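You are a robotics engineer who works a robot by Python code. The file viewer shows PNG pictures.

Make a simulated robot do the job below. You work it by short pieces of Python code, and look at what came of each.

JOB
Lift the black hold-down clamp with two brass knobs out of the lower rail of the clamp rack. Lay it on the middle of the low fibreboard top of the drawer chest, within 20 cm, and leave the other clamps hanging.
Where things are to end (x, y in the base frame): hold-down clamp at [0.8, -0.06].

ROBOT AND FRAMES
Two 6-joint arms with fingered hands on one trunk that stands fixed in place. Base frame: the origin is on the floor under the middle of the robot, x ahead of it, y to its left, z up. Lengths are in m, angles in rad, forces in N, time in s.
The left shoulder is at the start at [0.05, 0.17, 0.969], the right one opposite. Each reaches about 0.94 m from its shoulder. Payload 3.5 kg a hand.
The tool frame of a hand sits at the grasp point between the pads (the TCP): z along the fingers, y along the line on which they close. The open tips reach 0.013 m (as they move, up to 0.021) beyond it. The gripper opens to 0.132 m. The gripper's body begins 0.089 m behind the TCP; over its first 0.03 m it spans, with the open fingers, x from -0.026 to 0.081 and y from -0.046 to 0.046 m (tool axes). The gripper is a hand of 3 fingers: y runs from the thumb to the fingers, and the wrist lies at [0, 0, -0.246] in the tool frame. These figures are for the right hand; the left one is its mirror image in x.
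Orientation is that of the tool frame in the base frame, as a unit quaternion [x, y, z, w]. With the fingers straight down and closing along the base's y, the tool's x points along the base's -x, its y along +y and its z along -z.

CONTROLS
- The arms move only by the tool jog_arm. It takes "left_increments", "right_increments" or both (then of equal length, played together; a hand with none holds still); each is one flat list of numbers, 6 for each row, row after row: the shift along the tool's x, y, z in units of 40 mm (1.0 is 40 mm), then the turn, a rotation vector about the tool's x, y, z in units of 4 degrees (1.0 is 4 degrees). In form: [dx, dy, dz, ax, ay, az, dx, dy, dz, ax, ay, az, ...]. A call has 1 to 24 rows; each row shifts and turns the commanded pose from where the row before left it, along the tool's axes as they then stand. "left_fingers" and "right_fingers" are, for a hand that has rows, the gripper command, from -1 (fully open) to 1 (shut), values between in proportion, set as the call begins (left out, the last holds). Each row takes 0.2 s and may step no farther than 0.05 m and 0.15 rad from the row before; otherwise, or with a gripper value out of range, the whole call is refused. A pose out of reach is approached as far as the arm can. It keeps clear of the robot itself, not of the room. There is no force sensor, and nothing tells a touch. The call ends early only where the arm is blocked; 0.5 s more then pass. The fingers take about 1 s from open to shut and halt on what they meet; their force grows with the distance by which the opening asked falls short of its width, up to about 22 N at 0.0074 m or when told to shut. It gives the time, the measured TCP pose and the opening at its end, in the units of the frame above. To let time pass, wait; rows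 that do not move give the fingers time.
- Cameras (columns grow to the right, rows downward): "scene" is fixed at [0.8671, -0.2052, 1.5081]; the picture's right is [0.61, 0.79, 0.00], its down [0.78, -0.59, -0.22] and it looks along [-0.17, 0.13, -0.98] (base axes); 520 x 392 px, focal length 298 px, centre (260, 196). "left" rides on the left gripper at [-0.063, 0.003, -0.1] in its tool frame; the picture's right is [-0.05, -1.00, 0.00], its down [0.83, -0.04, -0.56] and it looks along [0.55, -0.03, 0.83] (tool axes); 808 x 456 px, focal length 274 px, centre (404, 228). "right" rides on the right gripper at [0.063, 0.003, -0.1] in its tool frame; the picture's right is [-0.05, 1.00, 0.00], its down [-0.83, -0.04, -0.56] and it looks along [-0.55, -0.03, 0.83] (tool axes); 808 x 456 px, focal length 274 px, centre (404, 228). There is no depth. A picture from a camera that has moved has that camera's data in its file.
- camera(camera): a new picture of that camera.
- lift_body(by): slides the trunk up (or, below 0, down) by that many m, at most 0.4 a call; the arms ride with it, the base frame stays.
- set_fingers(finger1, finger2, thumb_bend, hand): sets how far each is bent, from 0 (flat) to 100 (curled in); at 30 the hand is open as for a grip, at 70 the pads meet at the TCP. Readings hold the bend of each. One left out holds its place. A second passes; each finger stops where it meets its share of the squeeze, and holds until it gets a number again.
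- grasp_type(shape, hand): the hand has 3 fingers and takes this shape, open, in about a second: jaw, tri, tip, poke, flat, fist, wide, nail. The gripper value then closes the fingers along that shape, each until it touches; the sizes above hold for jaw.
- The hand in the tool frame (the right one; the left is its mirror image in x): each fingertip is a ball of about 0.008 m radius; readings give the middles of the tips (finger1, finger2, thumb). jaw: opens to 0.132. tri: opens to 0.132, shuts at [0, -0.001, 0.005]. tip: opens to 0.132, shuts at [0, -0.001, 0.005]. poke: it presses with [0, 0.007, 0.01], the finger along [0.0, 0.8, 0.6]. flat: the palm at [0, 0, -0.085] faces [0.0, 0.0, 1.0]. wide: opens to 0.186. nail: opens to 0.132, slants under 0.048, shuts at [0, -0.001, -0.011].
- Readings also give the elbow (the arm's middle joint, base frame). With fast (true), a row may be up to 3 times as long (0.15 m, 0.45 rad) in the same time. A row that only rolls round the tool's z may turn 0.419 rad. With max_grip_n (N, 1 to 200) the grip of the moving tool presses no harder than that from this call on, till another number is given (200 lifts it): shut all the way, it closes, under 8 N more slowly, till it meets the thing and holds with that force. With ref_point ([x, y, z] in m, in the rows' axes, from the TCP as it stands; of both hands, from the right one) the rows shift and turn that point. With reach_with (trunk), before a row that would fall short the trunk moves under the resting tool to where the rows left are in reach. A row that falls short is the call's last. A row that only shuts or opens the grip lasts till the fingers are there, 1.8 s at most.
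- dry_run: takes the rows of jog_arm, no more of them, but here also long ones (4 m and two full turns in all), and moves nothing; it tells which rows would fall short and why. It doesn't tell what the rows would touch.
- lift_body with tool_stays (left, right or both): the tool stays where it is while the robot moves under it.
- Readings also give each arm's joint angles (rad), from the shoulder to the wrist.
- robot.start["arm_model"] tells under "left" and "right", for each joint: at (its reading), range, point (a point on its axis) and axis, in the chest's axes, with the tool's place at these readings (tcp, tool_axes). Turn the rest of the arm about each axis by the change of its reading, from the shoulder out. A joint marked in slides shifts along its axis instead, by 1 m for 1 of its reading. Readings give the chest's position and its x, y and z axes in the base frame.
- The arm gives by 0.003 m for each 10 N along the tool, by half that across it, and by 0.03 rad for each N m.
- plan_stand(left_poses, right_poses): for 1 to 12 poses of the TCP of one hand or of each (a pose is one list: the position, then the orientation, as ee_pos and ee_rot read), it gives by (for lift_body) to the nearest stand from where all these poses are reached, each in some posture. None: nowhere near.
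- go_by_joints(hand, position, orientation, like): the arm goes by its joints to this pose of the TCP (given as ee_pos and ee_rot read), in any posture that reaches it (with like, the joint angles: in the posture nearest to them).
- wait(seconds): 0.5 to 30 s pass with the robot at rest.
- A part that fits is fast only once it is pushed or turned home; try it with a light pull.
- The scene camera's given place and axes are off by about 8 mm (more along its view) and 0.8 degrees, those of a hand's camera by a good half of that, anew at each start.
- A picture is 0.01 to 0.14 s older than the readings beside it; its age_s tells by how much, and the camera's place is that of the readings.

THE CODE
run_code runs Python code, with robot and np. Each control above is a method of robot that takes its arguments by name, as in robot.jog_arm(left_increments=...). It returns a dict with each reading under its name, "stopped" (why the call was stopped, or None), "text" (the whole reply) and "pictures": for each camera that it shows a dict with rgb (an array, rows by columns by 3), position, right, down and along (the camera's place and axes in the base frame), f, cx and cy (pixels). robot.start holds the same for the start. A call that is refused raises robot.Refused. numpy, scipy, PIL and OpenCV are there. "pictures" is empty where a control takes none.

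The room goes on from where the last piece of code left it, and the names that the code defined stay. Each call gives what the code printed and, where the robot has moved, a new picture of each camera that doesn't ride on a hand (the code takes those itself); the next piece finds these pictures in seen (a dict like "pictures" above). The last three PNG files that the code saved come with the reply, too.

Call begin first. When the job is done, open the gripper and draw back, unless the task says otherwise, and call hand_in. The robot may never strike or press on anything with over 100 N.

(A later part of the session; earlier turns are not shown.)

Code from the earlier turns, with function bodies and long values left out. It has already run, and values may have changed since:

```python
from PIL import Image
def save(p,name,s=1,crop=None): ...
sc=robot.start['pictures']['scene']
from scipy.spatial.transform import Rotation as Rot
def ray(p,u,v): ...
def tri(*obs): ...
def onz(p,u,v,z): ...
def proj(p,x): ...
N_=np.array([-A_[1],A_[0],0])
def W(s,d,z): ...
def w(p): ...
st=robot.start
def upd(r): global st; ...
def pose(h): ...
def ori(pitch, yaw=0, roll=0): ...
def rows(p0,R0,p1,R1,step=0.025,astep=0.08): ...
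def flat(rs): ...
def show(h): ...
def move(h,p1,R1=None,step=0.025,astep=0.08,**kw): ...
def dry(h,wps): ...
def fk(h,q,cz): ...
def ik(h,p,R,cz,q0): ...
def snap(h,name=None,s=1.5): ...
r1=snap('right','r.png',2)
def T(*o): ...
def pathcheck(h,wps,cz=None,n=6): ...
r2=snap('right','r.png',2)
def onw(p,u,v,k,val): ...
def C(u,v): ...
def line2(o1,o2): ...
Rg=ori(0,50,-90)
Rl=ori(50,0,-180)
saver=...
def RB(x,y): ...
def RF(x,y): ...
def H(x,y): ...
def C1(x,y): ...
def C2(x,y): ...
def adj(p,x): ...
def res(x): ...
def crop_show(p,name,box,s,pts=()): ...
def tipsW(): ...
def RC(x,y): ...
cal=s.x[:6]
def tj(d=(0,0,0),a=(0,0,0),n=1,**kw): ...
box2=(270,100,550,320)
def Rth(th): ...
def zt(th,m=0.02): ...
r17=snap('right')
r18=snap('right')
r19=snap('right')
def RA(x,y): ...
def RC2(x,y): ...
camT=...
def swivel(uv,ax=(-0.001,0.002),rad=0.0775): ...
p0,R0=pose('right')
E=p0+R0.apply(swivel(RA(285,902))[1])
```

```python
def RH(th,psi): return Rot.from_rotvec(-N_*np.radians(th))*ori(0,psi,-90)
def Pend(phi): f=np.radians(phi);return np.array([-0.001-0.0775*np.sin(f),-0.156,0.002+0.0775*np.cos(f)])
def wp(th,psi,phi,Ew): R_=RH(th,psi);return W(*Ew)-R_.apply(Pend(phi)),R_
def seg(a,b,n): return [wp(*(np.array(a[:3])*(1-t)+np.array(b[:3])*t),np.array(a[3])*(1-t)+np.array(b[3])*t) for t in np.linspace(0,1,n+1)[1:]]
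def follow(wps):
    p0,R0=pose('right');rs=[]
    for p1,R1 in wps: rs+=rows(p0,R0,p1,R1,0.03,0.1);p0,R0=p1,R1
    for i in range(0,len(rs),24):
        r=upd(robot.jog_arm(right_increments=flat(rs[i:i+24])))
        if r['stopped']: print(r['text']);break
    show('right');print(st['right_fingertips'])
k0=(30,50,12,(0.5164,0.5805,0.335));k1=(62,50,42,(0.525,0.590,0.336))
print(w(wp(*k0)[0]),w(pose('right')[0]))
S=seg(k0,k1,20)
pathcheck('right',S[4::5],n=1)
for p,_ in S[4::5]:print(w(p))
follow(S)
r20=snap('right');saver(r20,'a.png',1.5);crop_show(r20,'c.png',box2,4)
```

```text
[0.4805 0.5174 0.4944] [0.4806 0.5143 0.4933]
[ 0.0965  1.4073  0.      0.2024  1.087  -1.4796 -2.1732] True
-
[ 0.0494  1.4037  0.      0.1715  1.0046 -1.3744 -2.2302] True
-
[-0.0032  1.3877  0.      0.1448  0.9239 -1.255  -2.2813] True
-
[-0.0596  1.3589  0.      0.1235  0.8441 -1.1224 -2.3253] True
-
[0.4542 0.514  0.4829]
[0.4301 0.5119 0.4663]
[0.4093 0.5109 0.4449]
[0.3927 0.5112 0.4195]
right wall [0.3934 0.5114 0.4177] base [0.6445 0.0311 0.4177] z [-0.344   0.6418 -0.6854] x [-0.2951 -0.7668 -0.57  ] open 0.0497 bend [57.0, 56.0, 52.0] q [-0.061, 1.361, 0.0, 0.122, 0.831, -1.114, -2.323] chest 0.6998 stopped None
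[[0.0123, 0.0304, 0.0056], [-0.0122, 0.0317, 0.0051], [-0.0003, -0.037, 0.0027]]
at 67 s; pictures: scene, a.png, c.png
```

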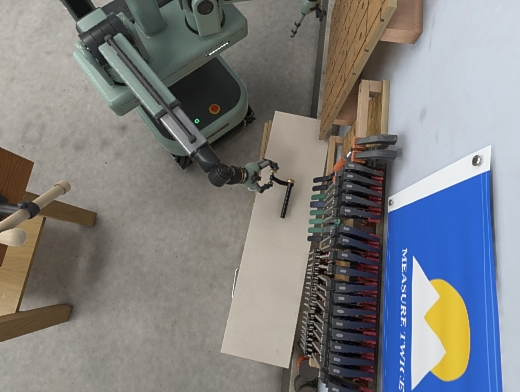

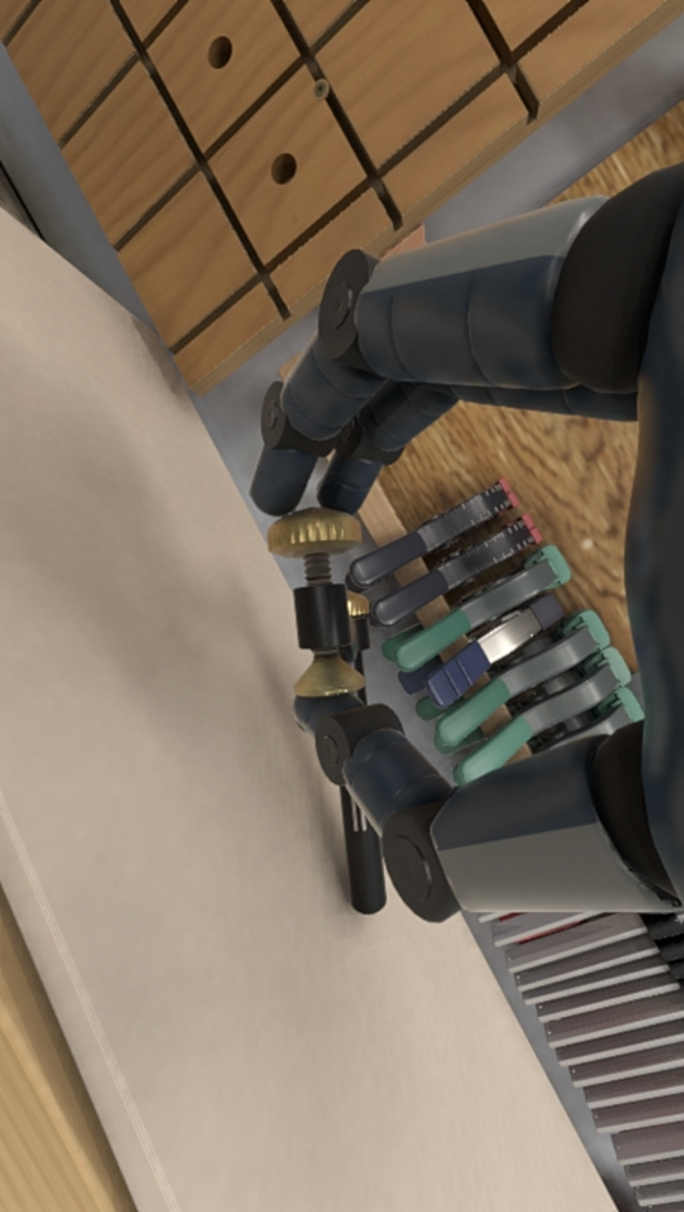

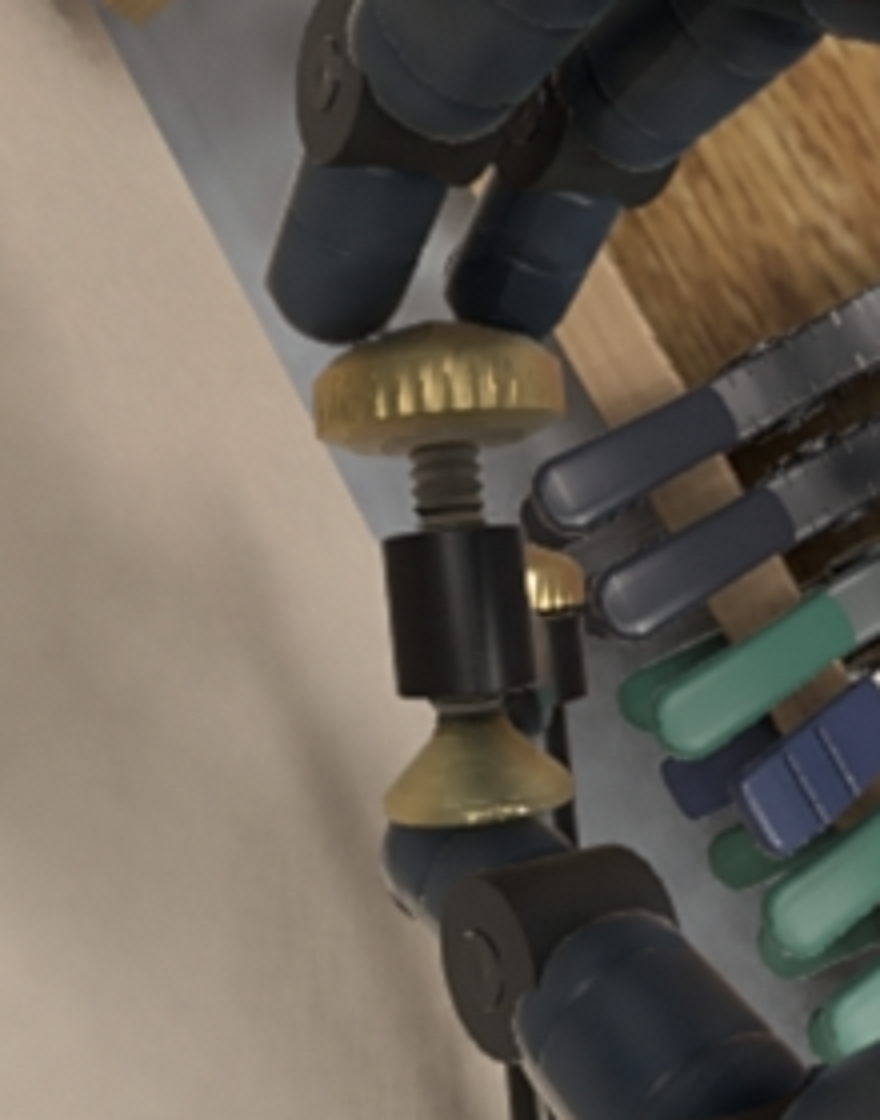

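```python
k2=(82,55,48,(0.535,0.592,0.336))
S=seg(k1,k2,14)
print([w(p) for p,_ in S[6::7]])
follow(S)
r21=snap('right');saver(r21,'a.png',1.5);crop_show(r21,'c.png',box2,4)
```

```text
[array([0.3851, 0.5122, 0.3948]), array([0.382 , 0.5131, 0.3681])]
right wall [0.3817 0.5121 0.3694] base [0.6374 0.0405 0.3694] z [-0.1177  0.5717 -0.812 ] x [-0.0793 -0.8205 -0.5661] open 0.0497 bend [57.0, 56.0, 52.0] q [-0.192, 1.319, 0.0, 0.105, 0.515, -0.89, -2.279] chest 0.6998 stopped None
[[0.0123, 0.0304, 0.0056], [-0.0122, 0.0317, 0.0051], [-0.0005, -0.0368, 0.0038]]
at 70 s; pictures: scene, a.png, c.png
```

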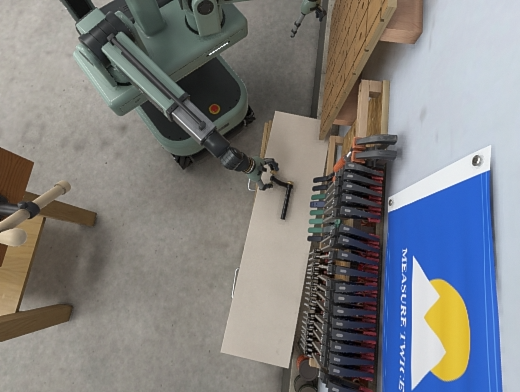

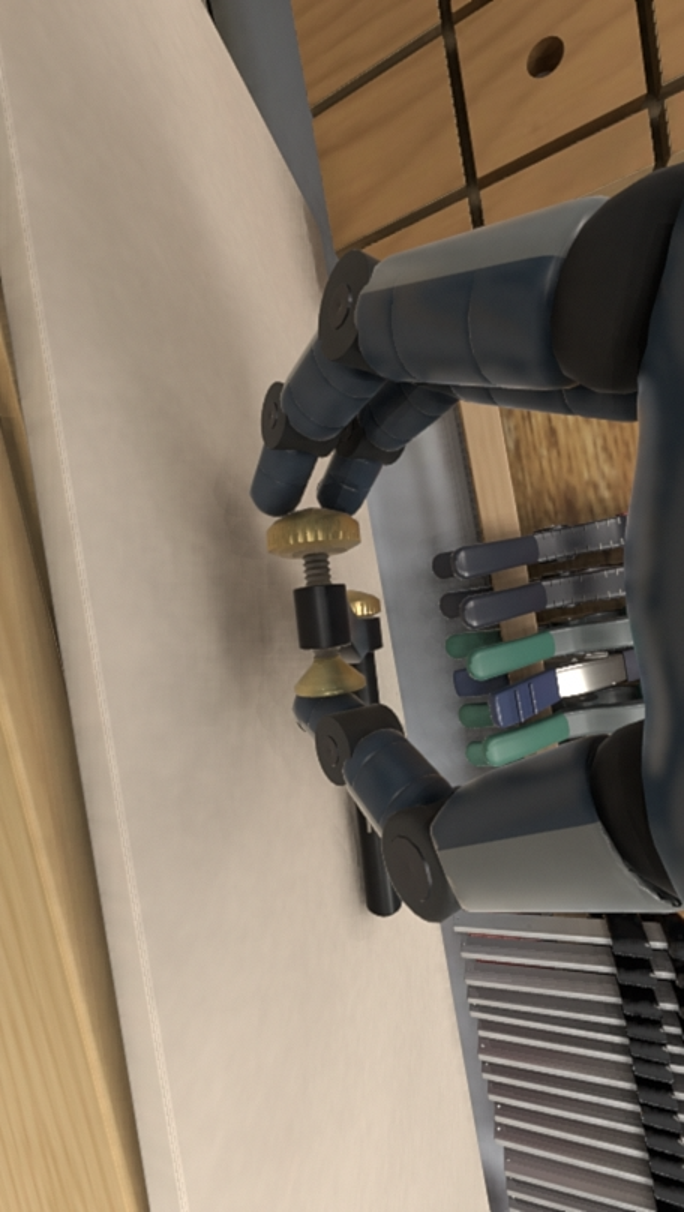

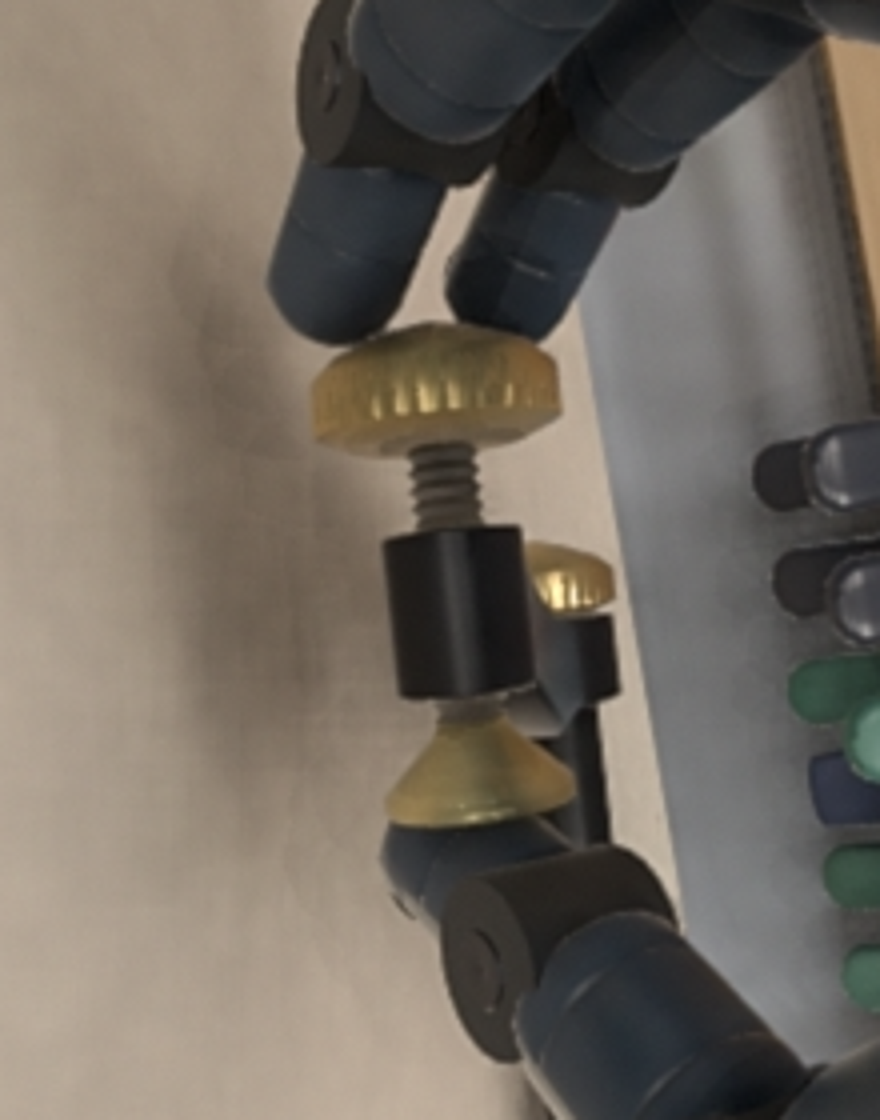

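```python
k3=(82,58,51,(0.66,0.602,0.336))
S=seg(k2,k3,20)
pathcheck('right',S[9::10],n=1)
follow(S)
r22=snap('right');saver(r22,'a.png',1.5);crop_show(r22,'c.png',box2,4)
```

```text
[-0.1036  1.3408  0.      0.1452  0.5177 -0.9668 -2.3466] True
-
[-0.0263  1.3636  0.      0.1894  0.5133 -1.0421 -2.3991] True
-
right wall [0.5064 0.5212 0.3653] base [ 0.7251 -0.0487  0.3653] z [-0.1139  0.528  -0.8416] x [-0.0697 -0.8492 -0.5234] open 0.05 bend [57.0, 56.0, 52.0] q [-0.026, 1.361, 0.0, 0.188, 0.511, -1.038, -2.403] chest 0.6998 stopped None
[[0.0123, 0.0304, 0.0056], [-0.0122, 0.0317, 0.0051], [-0.0005, -0.0368, 0.0038]]
at 75 s; pictures: scene, a.png, c.png
```

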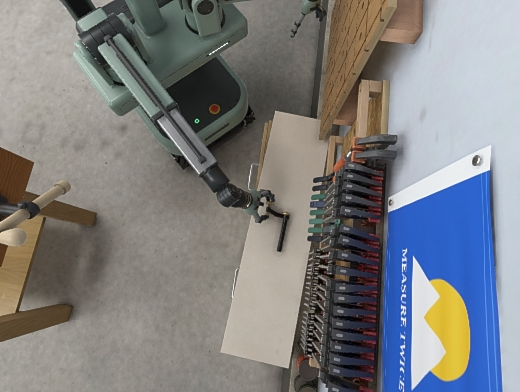

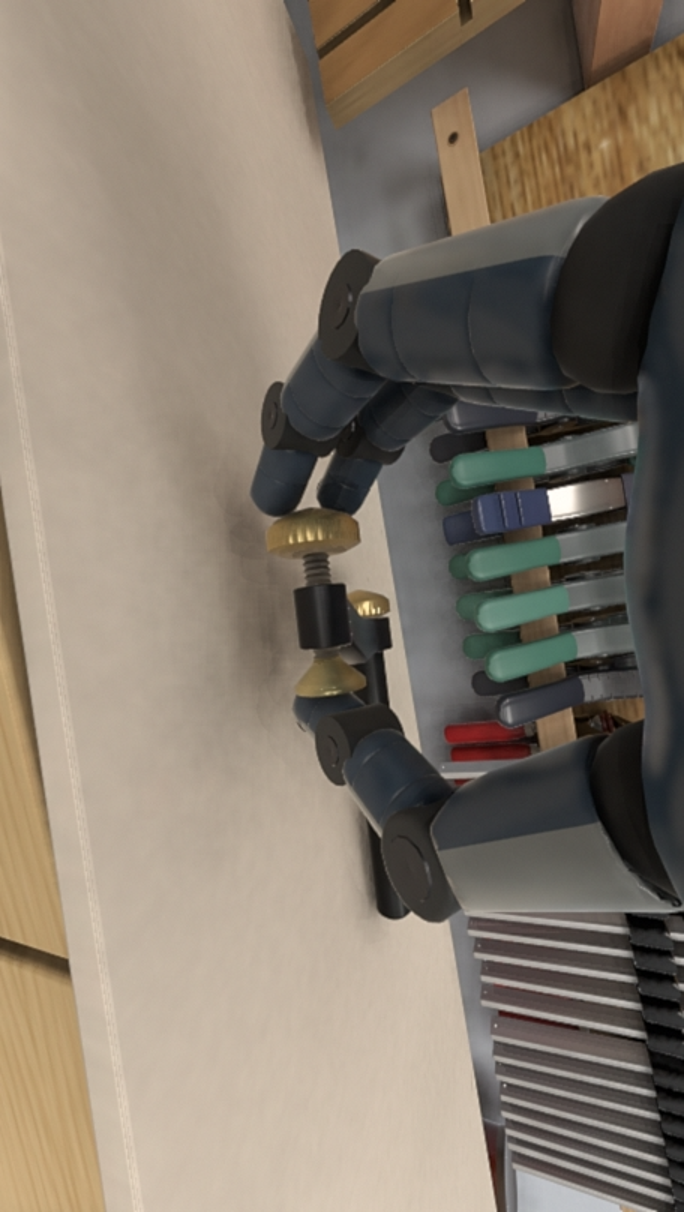

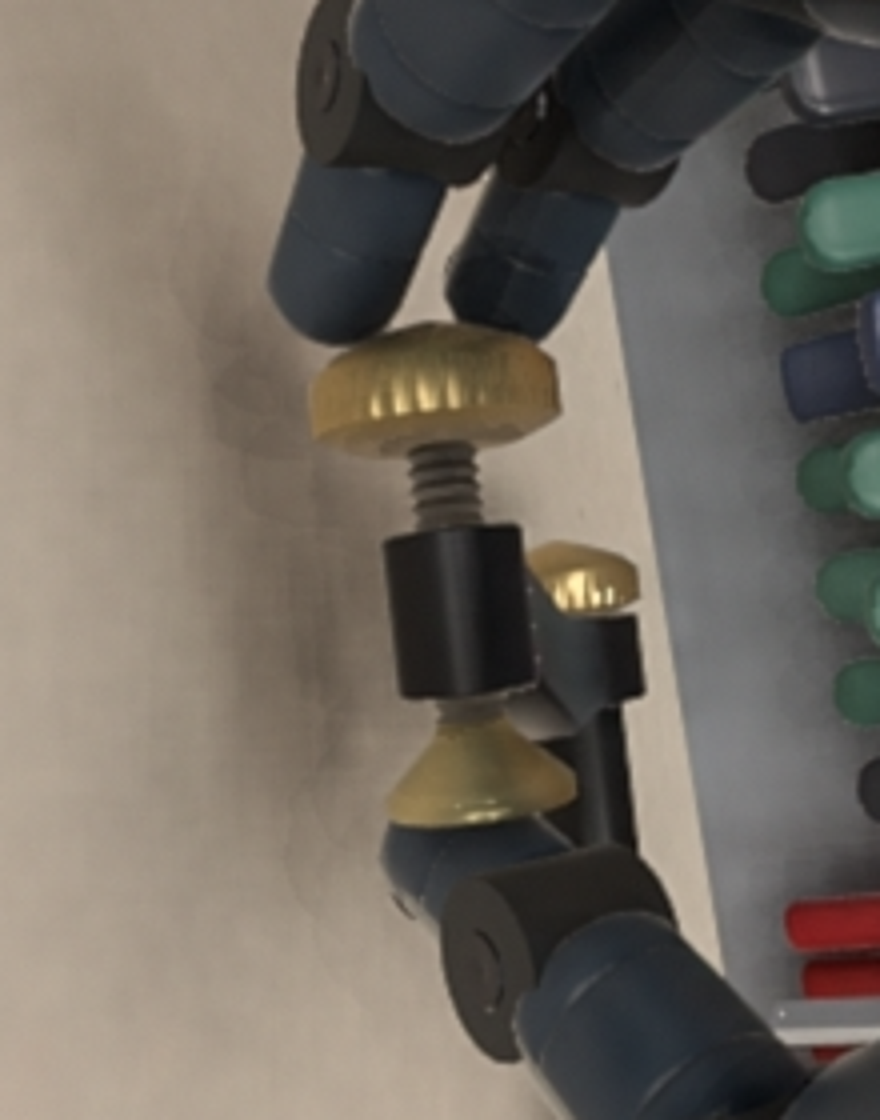

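```python
p0,R0=pose('right')
for nm,uv in (('rear knob',RC2(578,583)),('post end',RA(395,909))):
    f,P=swivel(uv);print(nm,f,w(p0+R0.apply(P)))
print('front',line2((adj(r1,cal),*H(800,501)),(adj(r22,cal),*RA(85,840))))
print('rear',line2((adj(r1,cal),*H(1100,174)),(adj(r22,cal),*RA(470,1030))))
Rf=RH(86,70);pf=W(0.505,0.524,0.352)
rv=(R0.inv()*Rf).as_rotvec()
S=[(p0+(pf-p0)*t,R0*Rot.from_rotvec(rv*t)) for t in np.linspace(0,1,11)[1:]]
pathcheck('right',S[-1:],n=1)
follow(S)
r23=snap('right');saver(r23,'a.png',1.5);crop_show(r23,'c.png',box2,4)
```

```text
rear knob 47.29974659525476 [0.5129 0.5992 0.3486]
post end 54.145639116978046 [0.6663 0.6006 0.3371]
front [0.4647 0.3304]
rear [0.7132 0.3342]
[-0.0922  1.385   0.      0.216   0.2777 -1.1468 -2.2547] True
-
right wall [0.5062 0.524  0.3532] base [ 0.7271 -0.0467  0.3532] z [-0.0709  0.3494 -0.9343] x [-0.0384 -0.9369 -0.3474] open 0.0507 bend [57.0, 57.0, 52.0] q [-0.086, 1.388, 0.0, 0.216, 0.293, -1.15, -2.251] chest 0.6998 stopped None
[[0.0118, 0.029, 0.0048], [-0.0122, 0.0307, 0.0054], [-0.0001, -0.0386, 0.0038]]
at 77 s; pictures: scene, a.png, c.png
```

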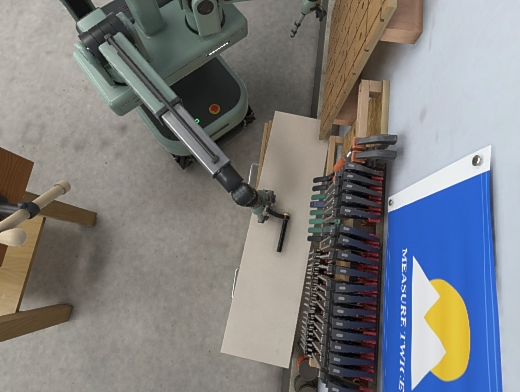

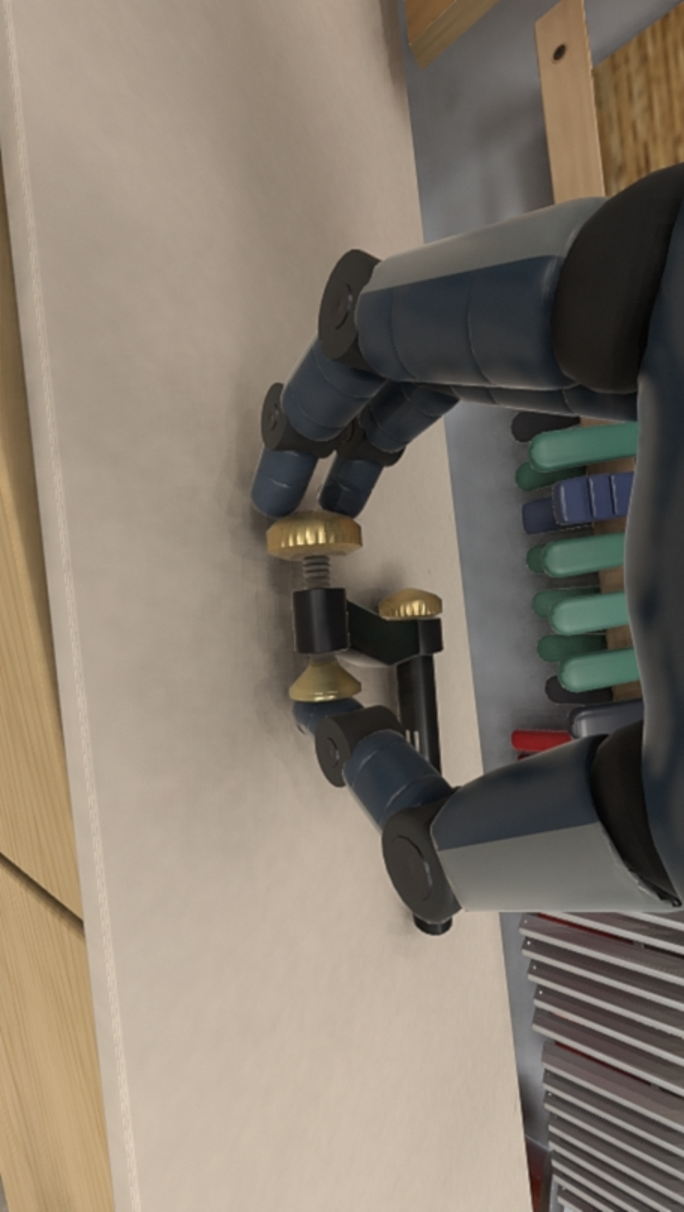

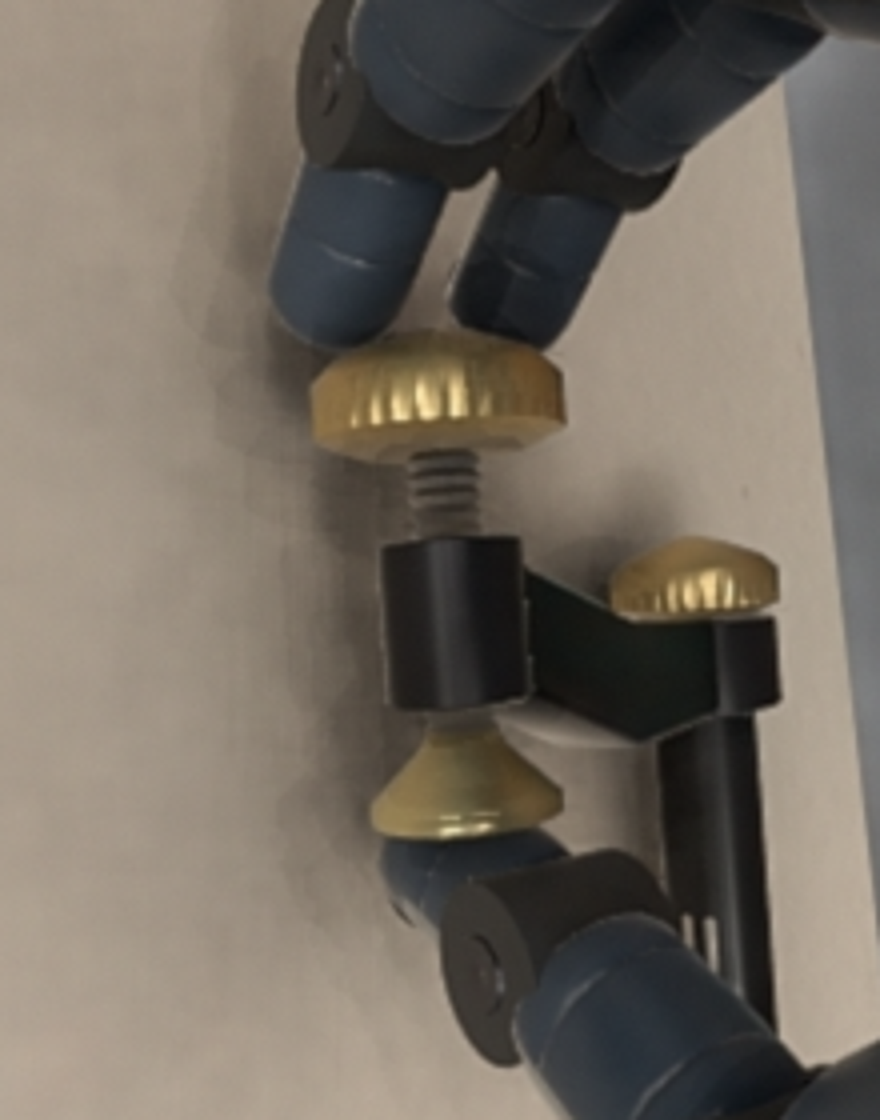

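```python
p0,R0=pose('right')
print('rear knob',w(p0+R0.apply(swivel(RC2(695,587))[1])))
move('right',p0+np.array([0,0,-0.0065]),RH(87,70),step=0.0015)
r24=snap('right');crop_show(r24,'b.png',box2,4)
tj(right_fingers=1,max_grip_n=3,n=4)
tj(right_fingers=-0.02,n=4)
tj(right_fingers=-0.3,n=4)
r25=snap('right');saver(r25,'a.png',1.5);crop_show(r25,'c.png',box2,4)
```

```text
rear knob [0.5162 0.6026 0.3429]
right wall [0.5058 0.5256 0.3468] base [ 0.728  -0.0454  0.3468] z [-0.0613  0.3378 -0.9392] x [-0.0185 -0.9412 -0.3373] open 0.0507 bend [57.0, 57.0, 52.0] q [-0.094, 1.381, 0.0, 0.218, 0.271, -1.143, -2.258] chest 0.6998 stopped None
right wall [0.5054 0.5257 0.3466] base [ 0.7278 -0.045   0.3466] z [-0.0573  0.3342 -0.9408] x [-0.0132 -0.9425 -0.334 ] open 0.0526 bend [57.0, 57.0, 51.0] q [-0.096, 1.381, 0.0, 0.22, 0.265, -1.145, -2.257] chest 0.6998 stopped None
right wall [0.5054 0.5254 0.3464] base [ 0.7276 -0.0452  0.3464] z [-0.0535  0.3343 -0.9409] x [-0.0087 -0.9424 -0.3344] open 0.0727 bend [50.0, 50.0, 47.0] q [-0.099, 1.381, 0.0, 0.218, 0.26, -1.138, -2.255] chest 0.6998 stopped None
right wall [0.5076 0.5255 0.3462] base [ 0.7291 -0.0468  0.3462] z [-0.0477  0.3326 -0.9419] x [-0.0096 -0.943  -0.3325] open 0.085 bend [45.0, 45.0, 43.0] q [-0.098, 1.381, 0.0, 0.218, 0.258, -1.136, -2.257] chest 0.6998 stopped None
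at 83 s; pictures: scene, b.png, a.png, c.png
```

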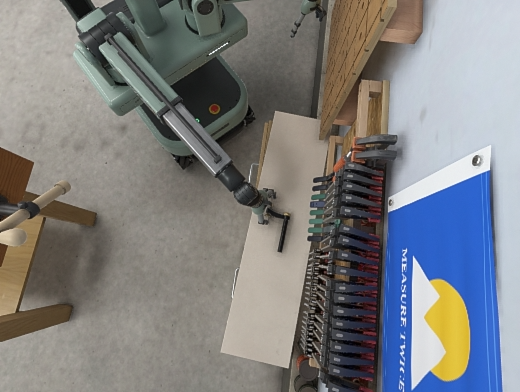

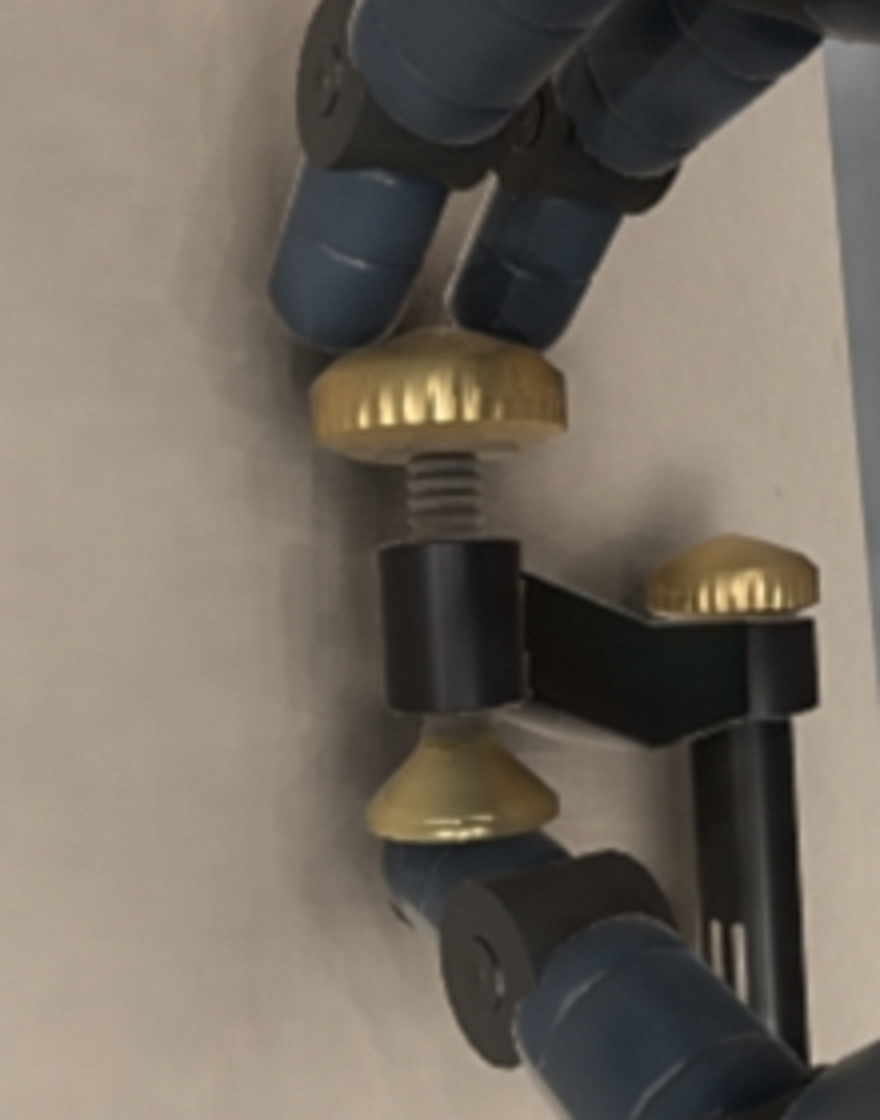

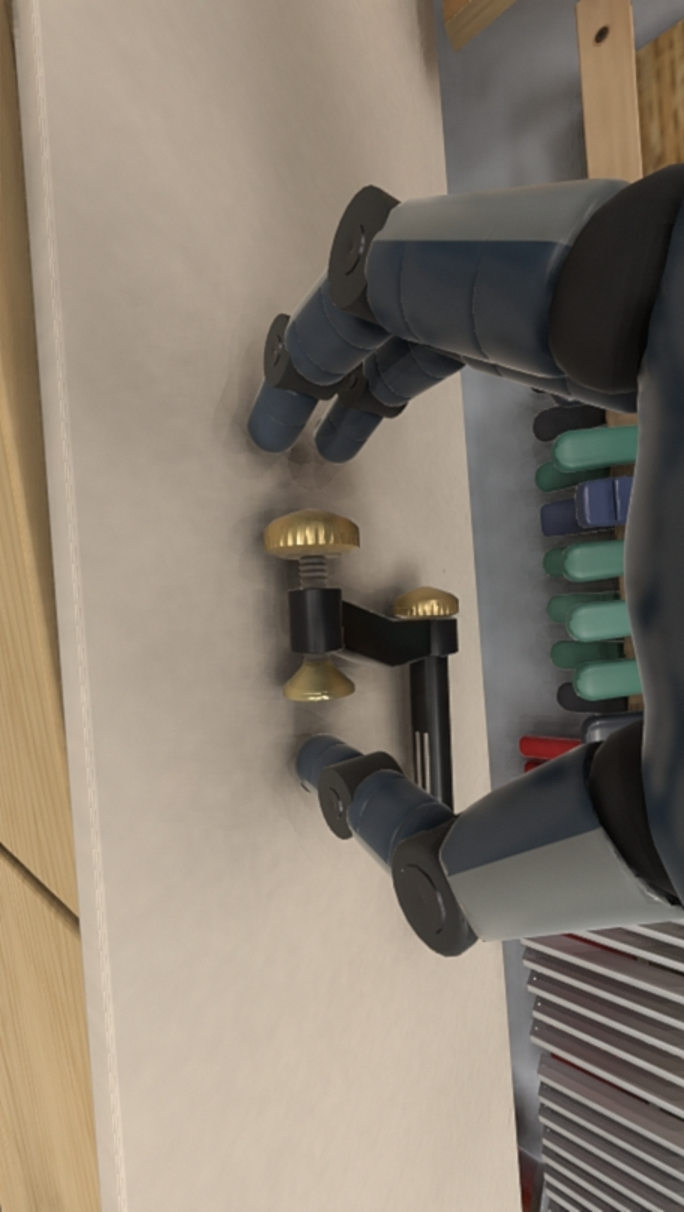

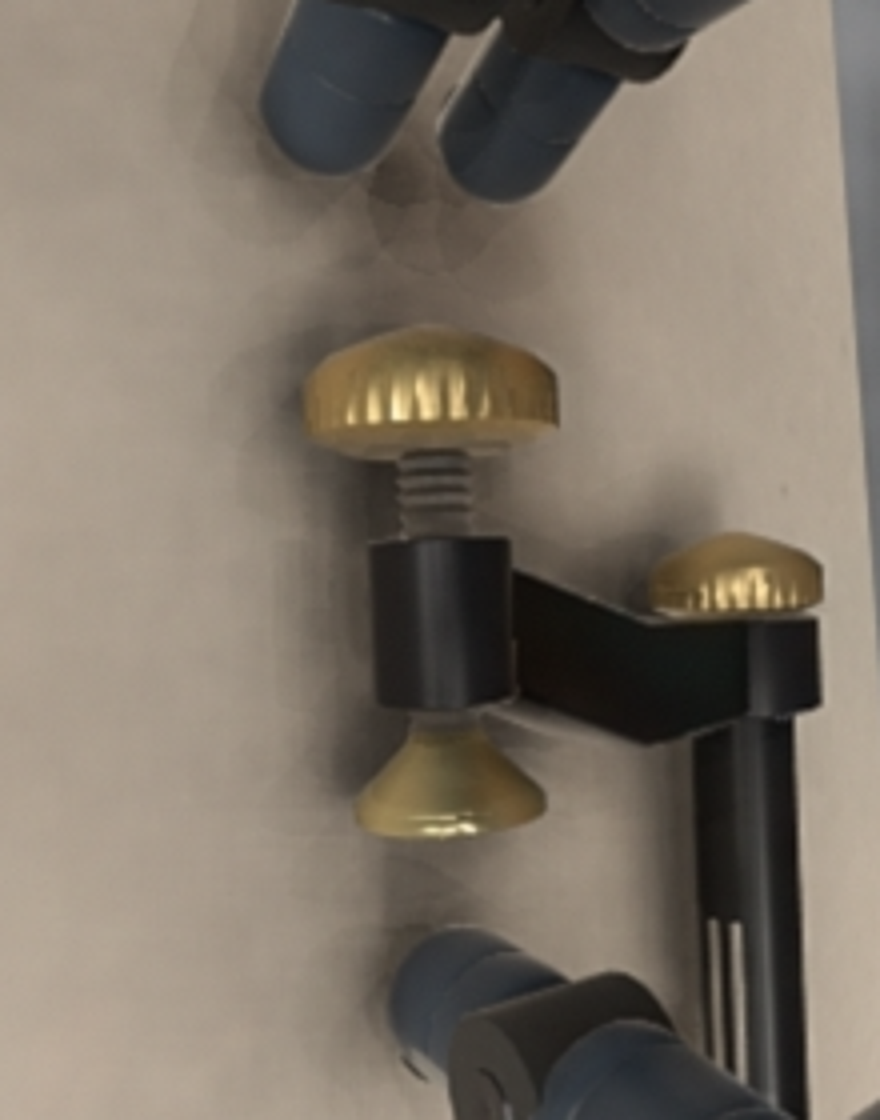

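```python
p0,R0=pose('right')
move('right',p0+W(0,-0.02,0.07),step=0.01)
move('right',W(0.50,0.44,0.56),RH(90,60),step=0.02,right_fingers=-1,max_grip_n=200)
upd(robot.wait(seconds=2))
r26=snap('right')
Image.fromarray(r26['rgb']).resize((1616,912),Image.BICUBIC).transpose(Image.ROTATE_180).save('a.png')
sc2=robot.camera(camera='scene')['pictures']['scene']
im=np.hstack([sc['rgb'][70:392,200:420],sc2['rgb'][70:392,200:420]])
Image.fromarray(im).resize((1320,966),Image.BICUBIC).save('b.png')
print('target px',proj(sc2,[0.8,-0.06,0.335]))
print('knob',onz(sc2,286,215,0.345),'post end',onz(sc2,279.5,251,0.338))
```

```text
right wall [0.5073 0.5058 0.4154] base [ 0.7139 -0.0593  0.4154] z [-0.0573  0.3342 -0.9408] x [-0.0132 -0.9425 -0.334 ] open 0.0849 bend [44.0, 44.0, 44.0] q [-0.077, 1.487, 0.0, 0.195, 0.26, -1.251, -2.248] chest 0.6998 stopped None
right wall [0.4987 0.4398 0.5602] base [ 0.6581 -0.0955  0.5602] z [-0.0018  0.4925 -0.8703] x [ 0.0051 -0.8703 -0.4925] open 0.1309 bend [30.0, 30.0, 31.0] q [0.009, 1.716, 0.0, 0.103, 0.34, -1.326, -2.306] chest 0.6998 stopped None
target px [278.8738 225.4106]
knob [ 0.7853 -0.0135  0.345 ] post end [ 0.8796 -0.1198  0.338 ]
at 90 s; pictures: scene, a.png, b.png
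```

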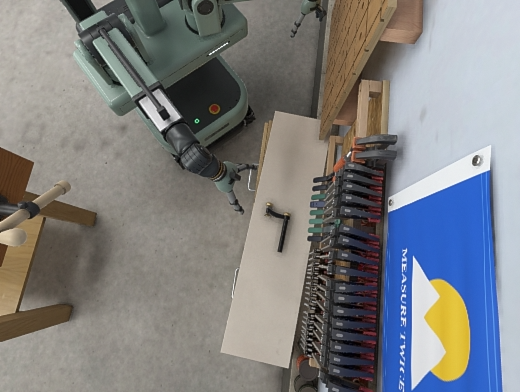

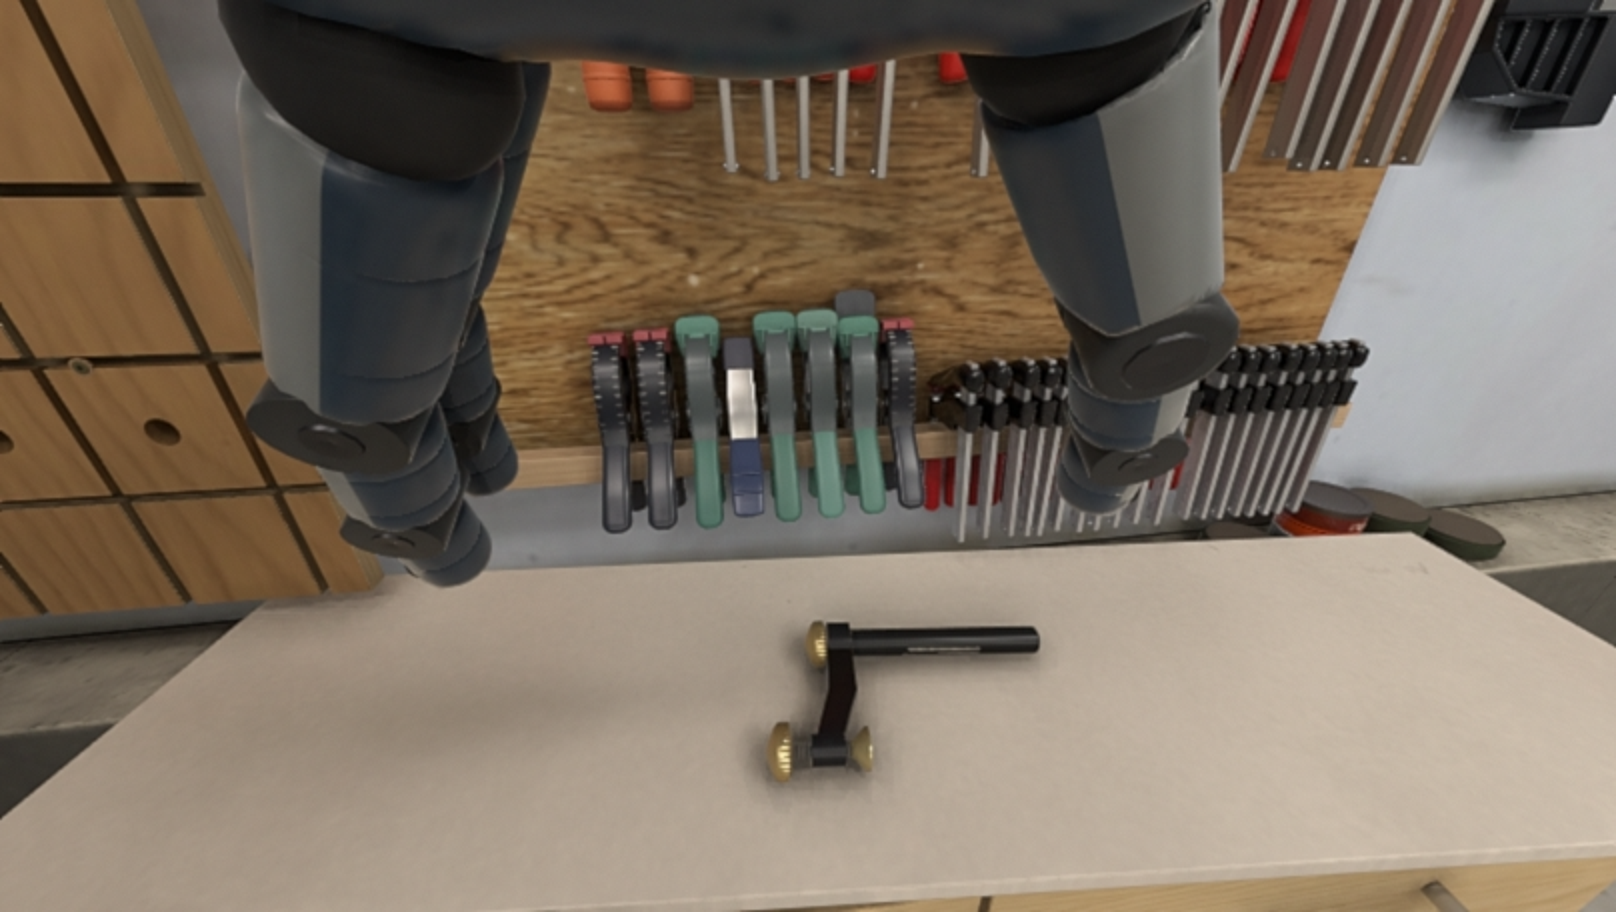

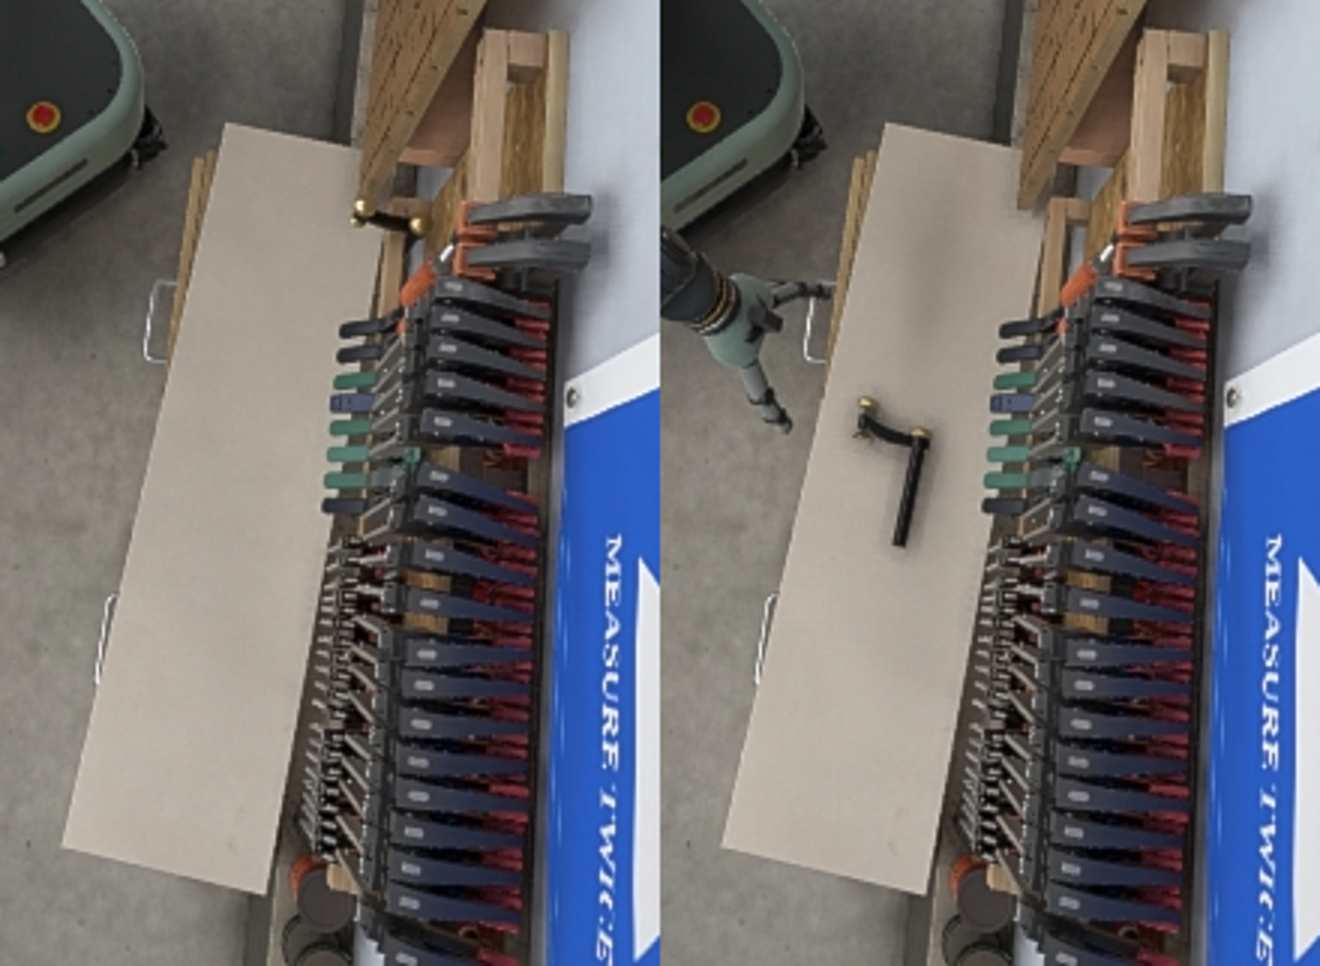

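Request:
hand_in()

```text
Handed in.
```

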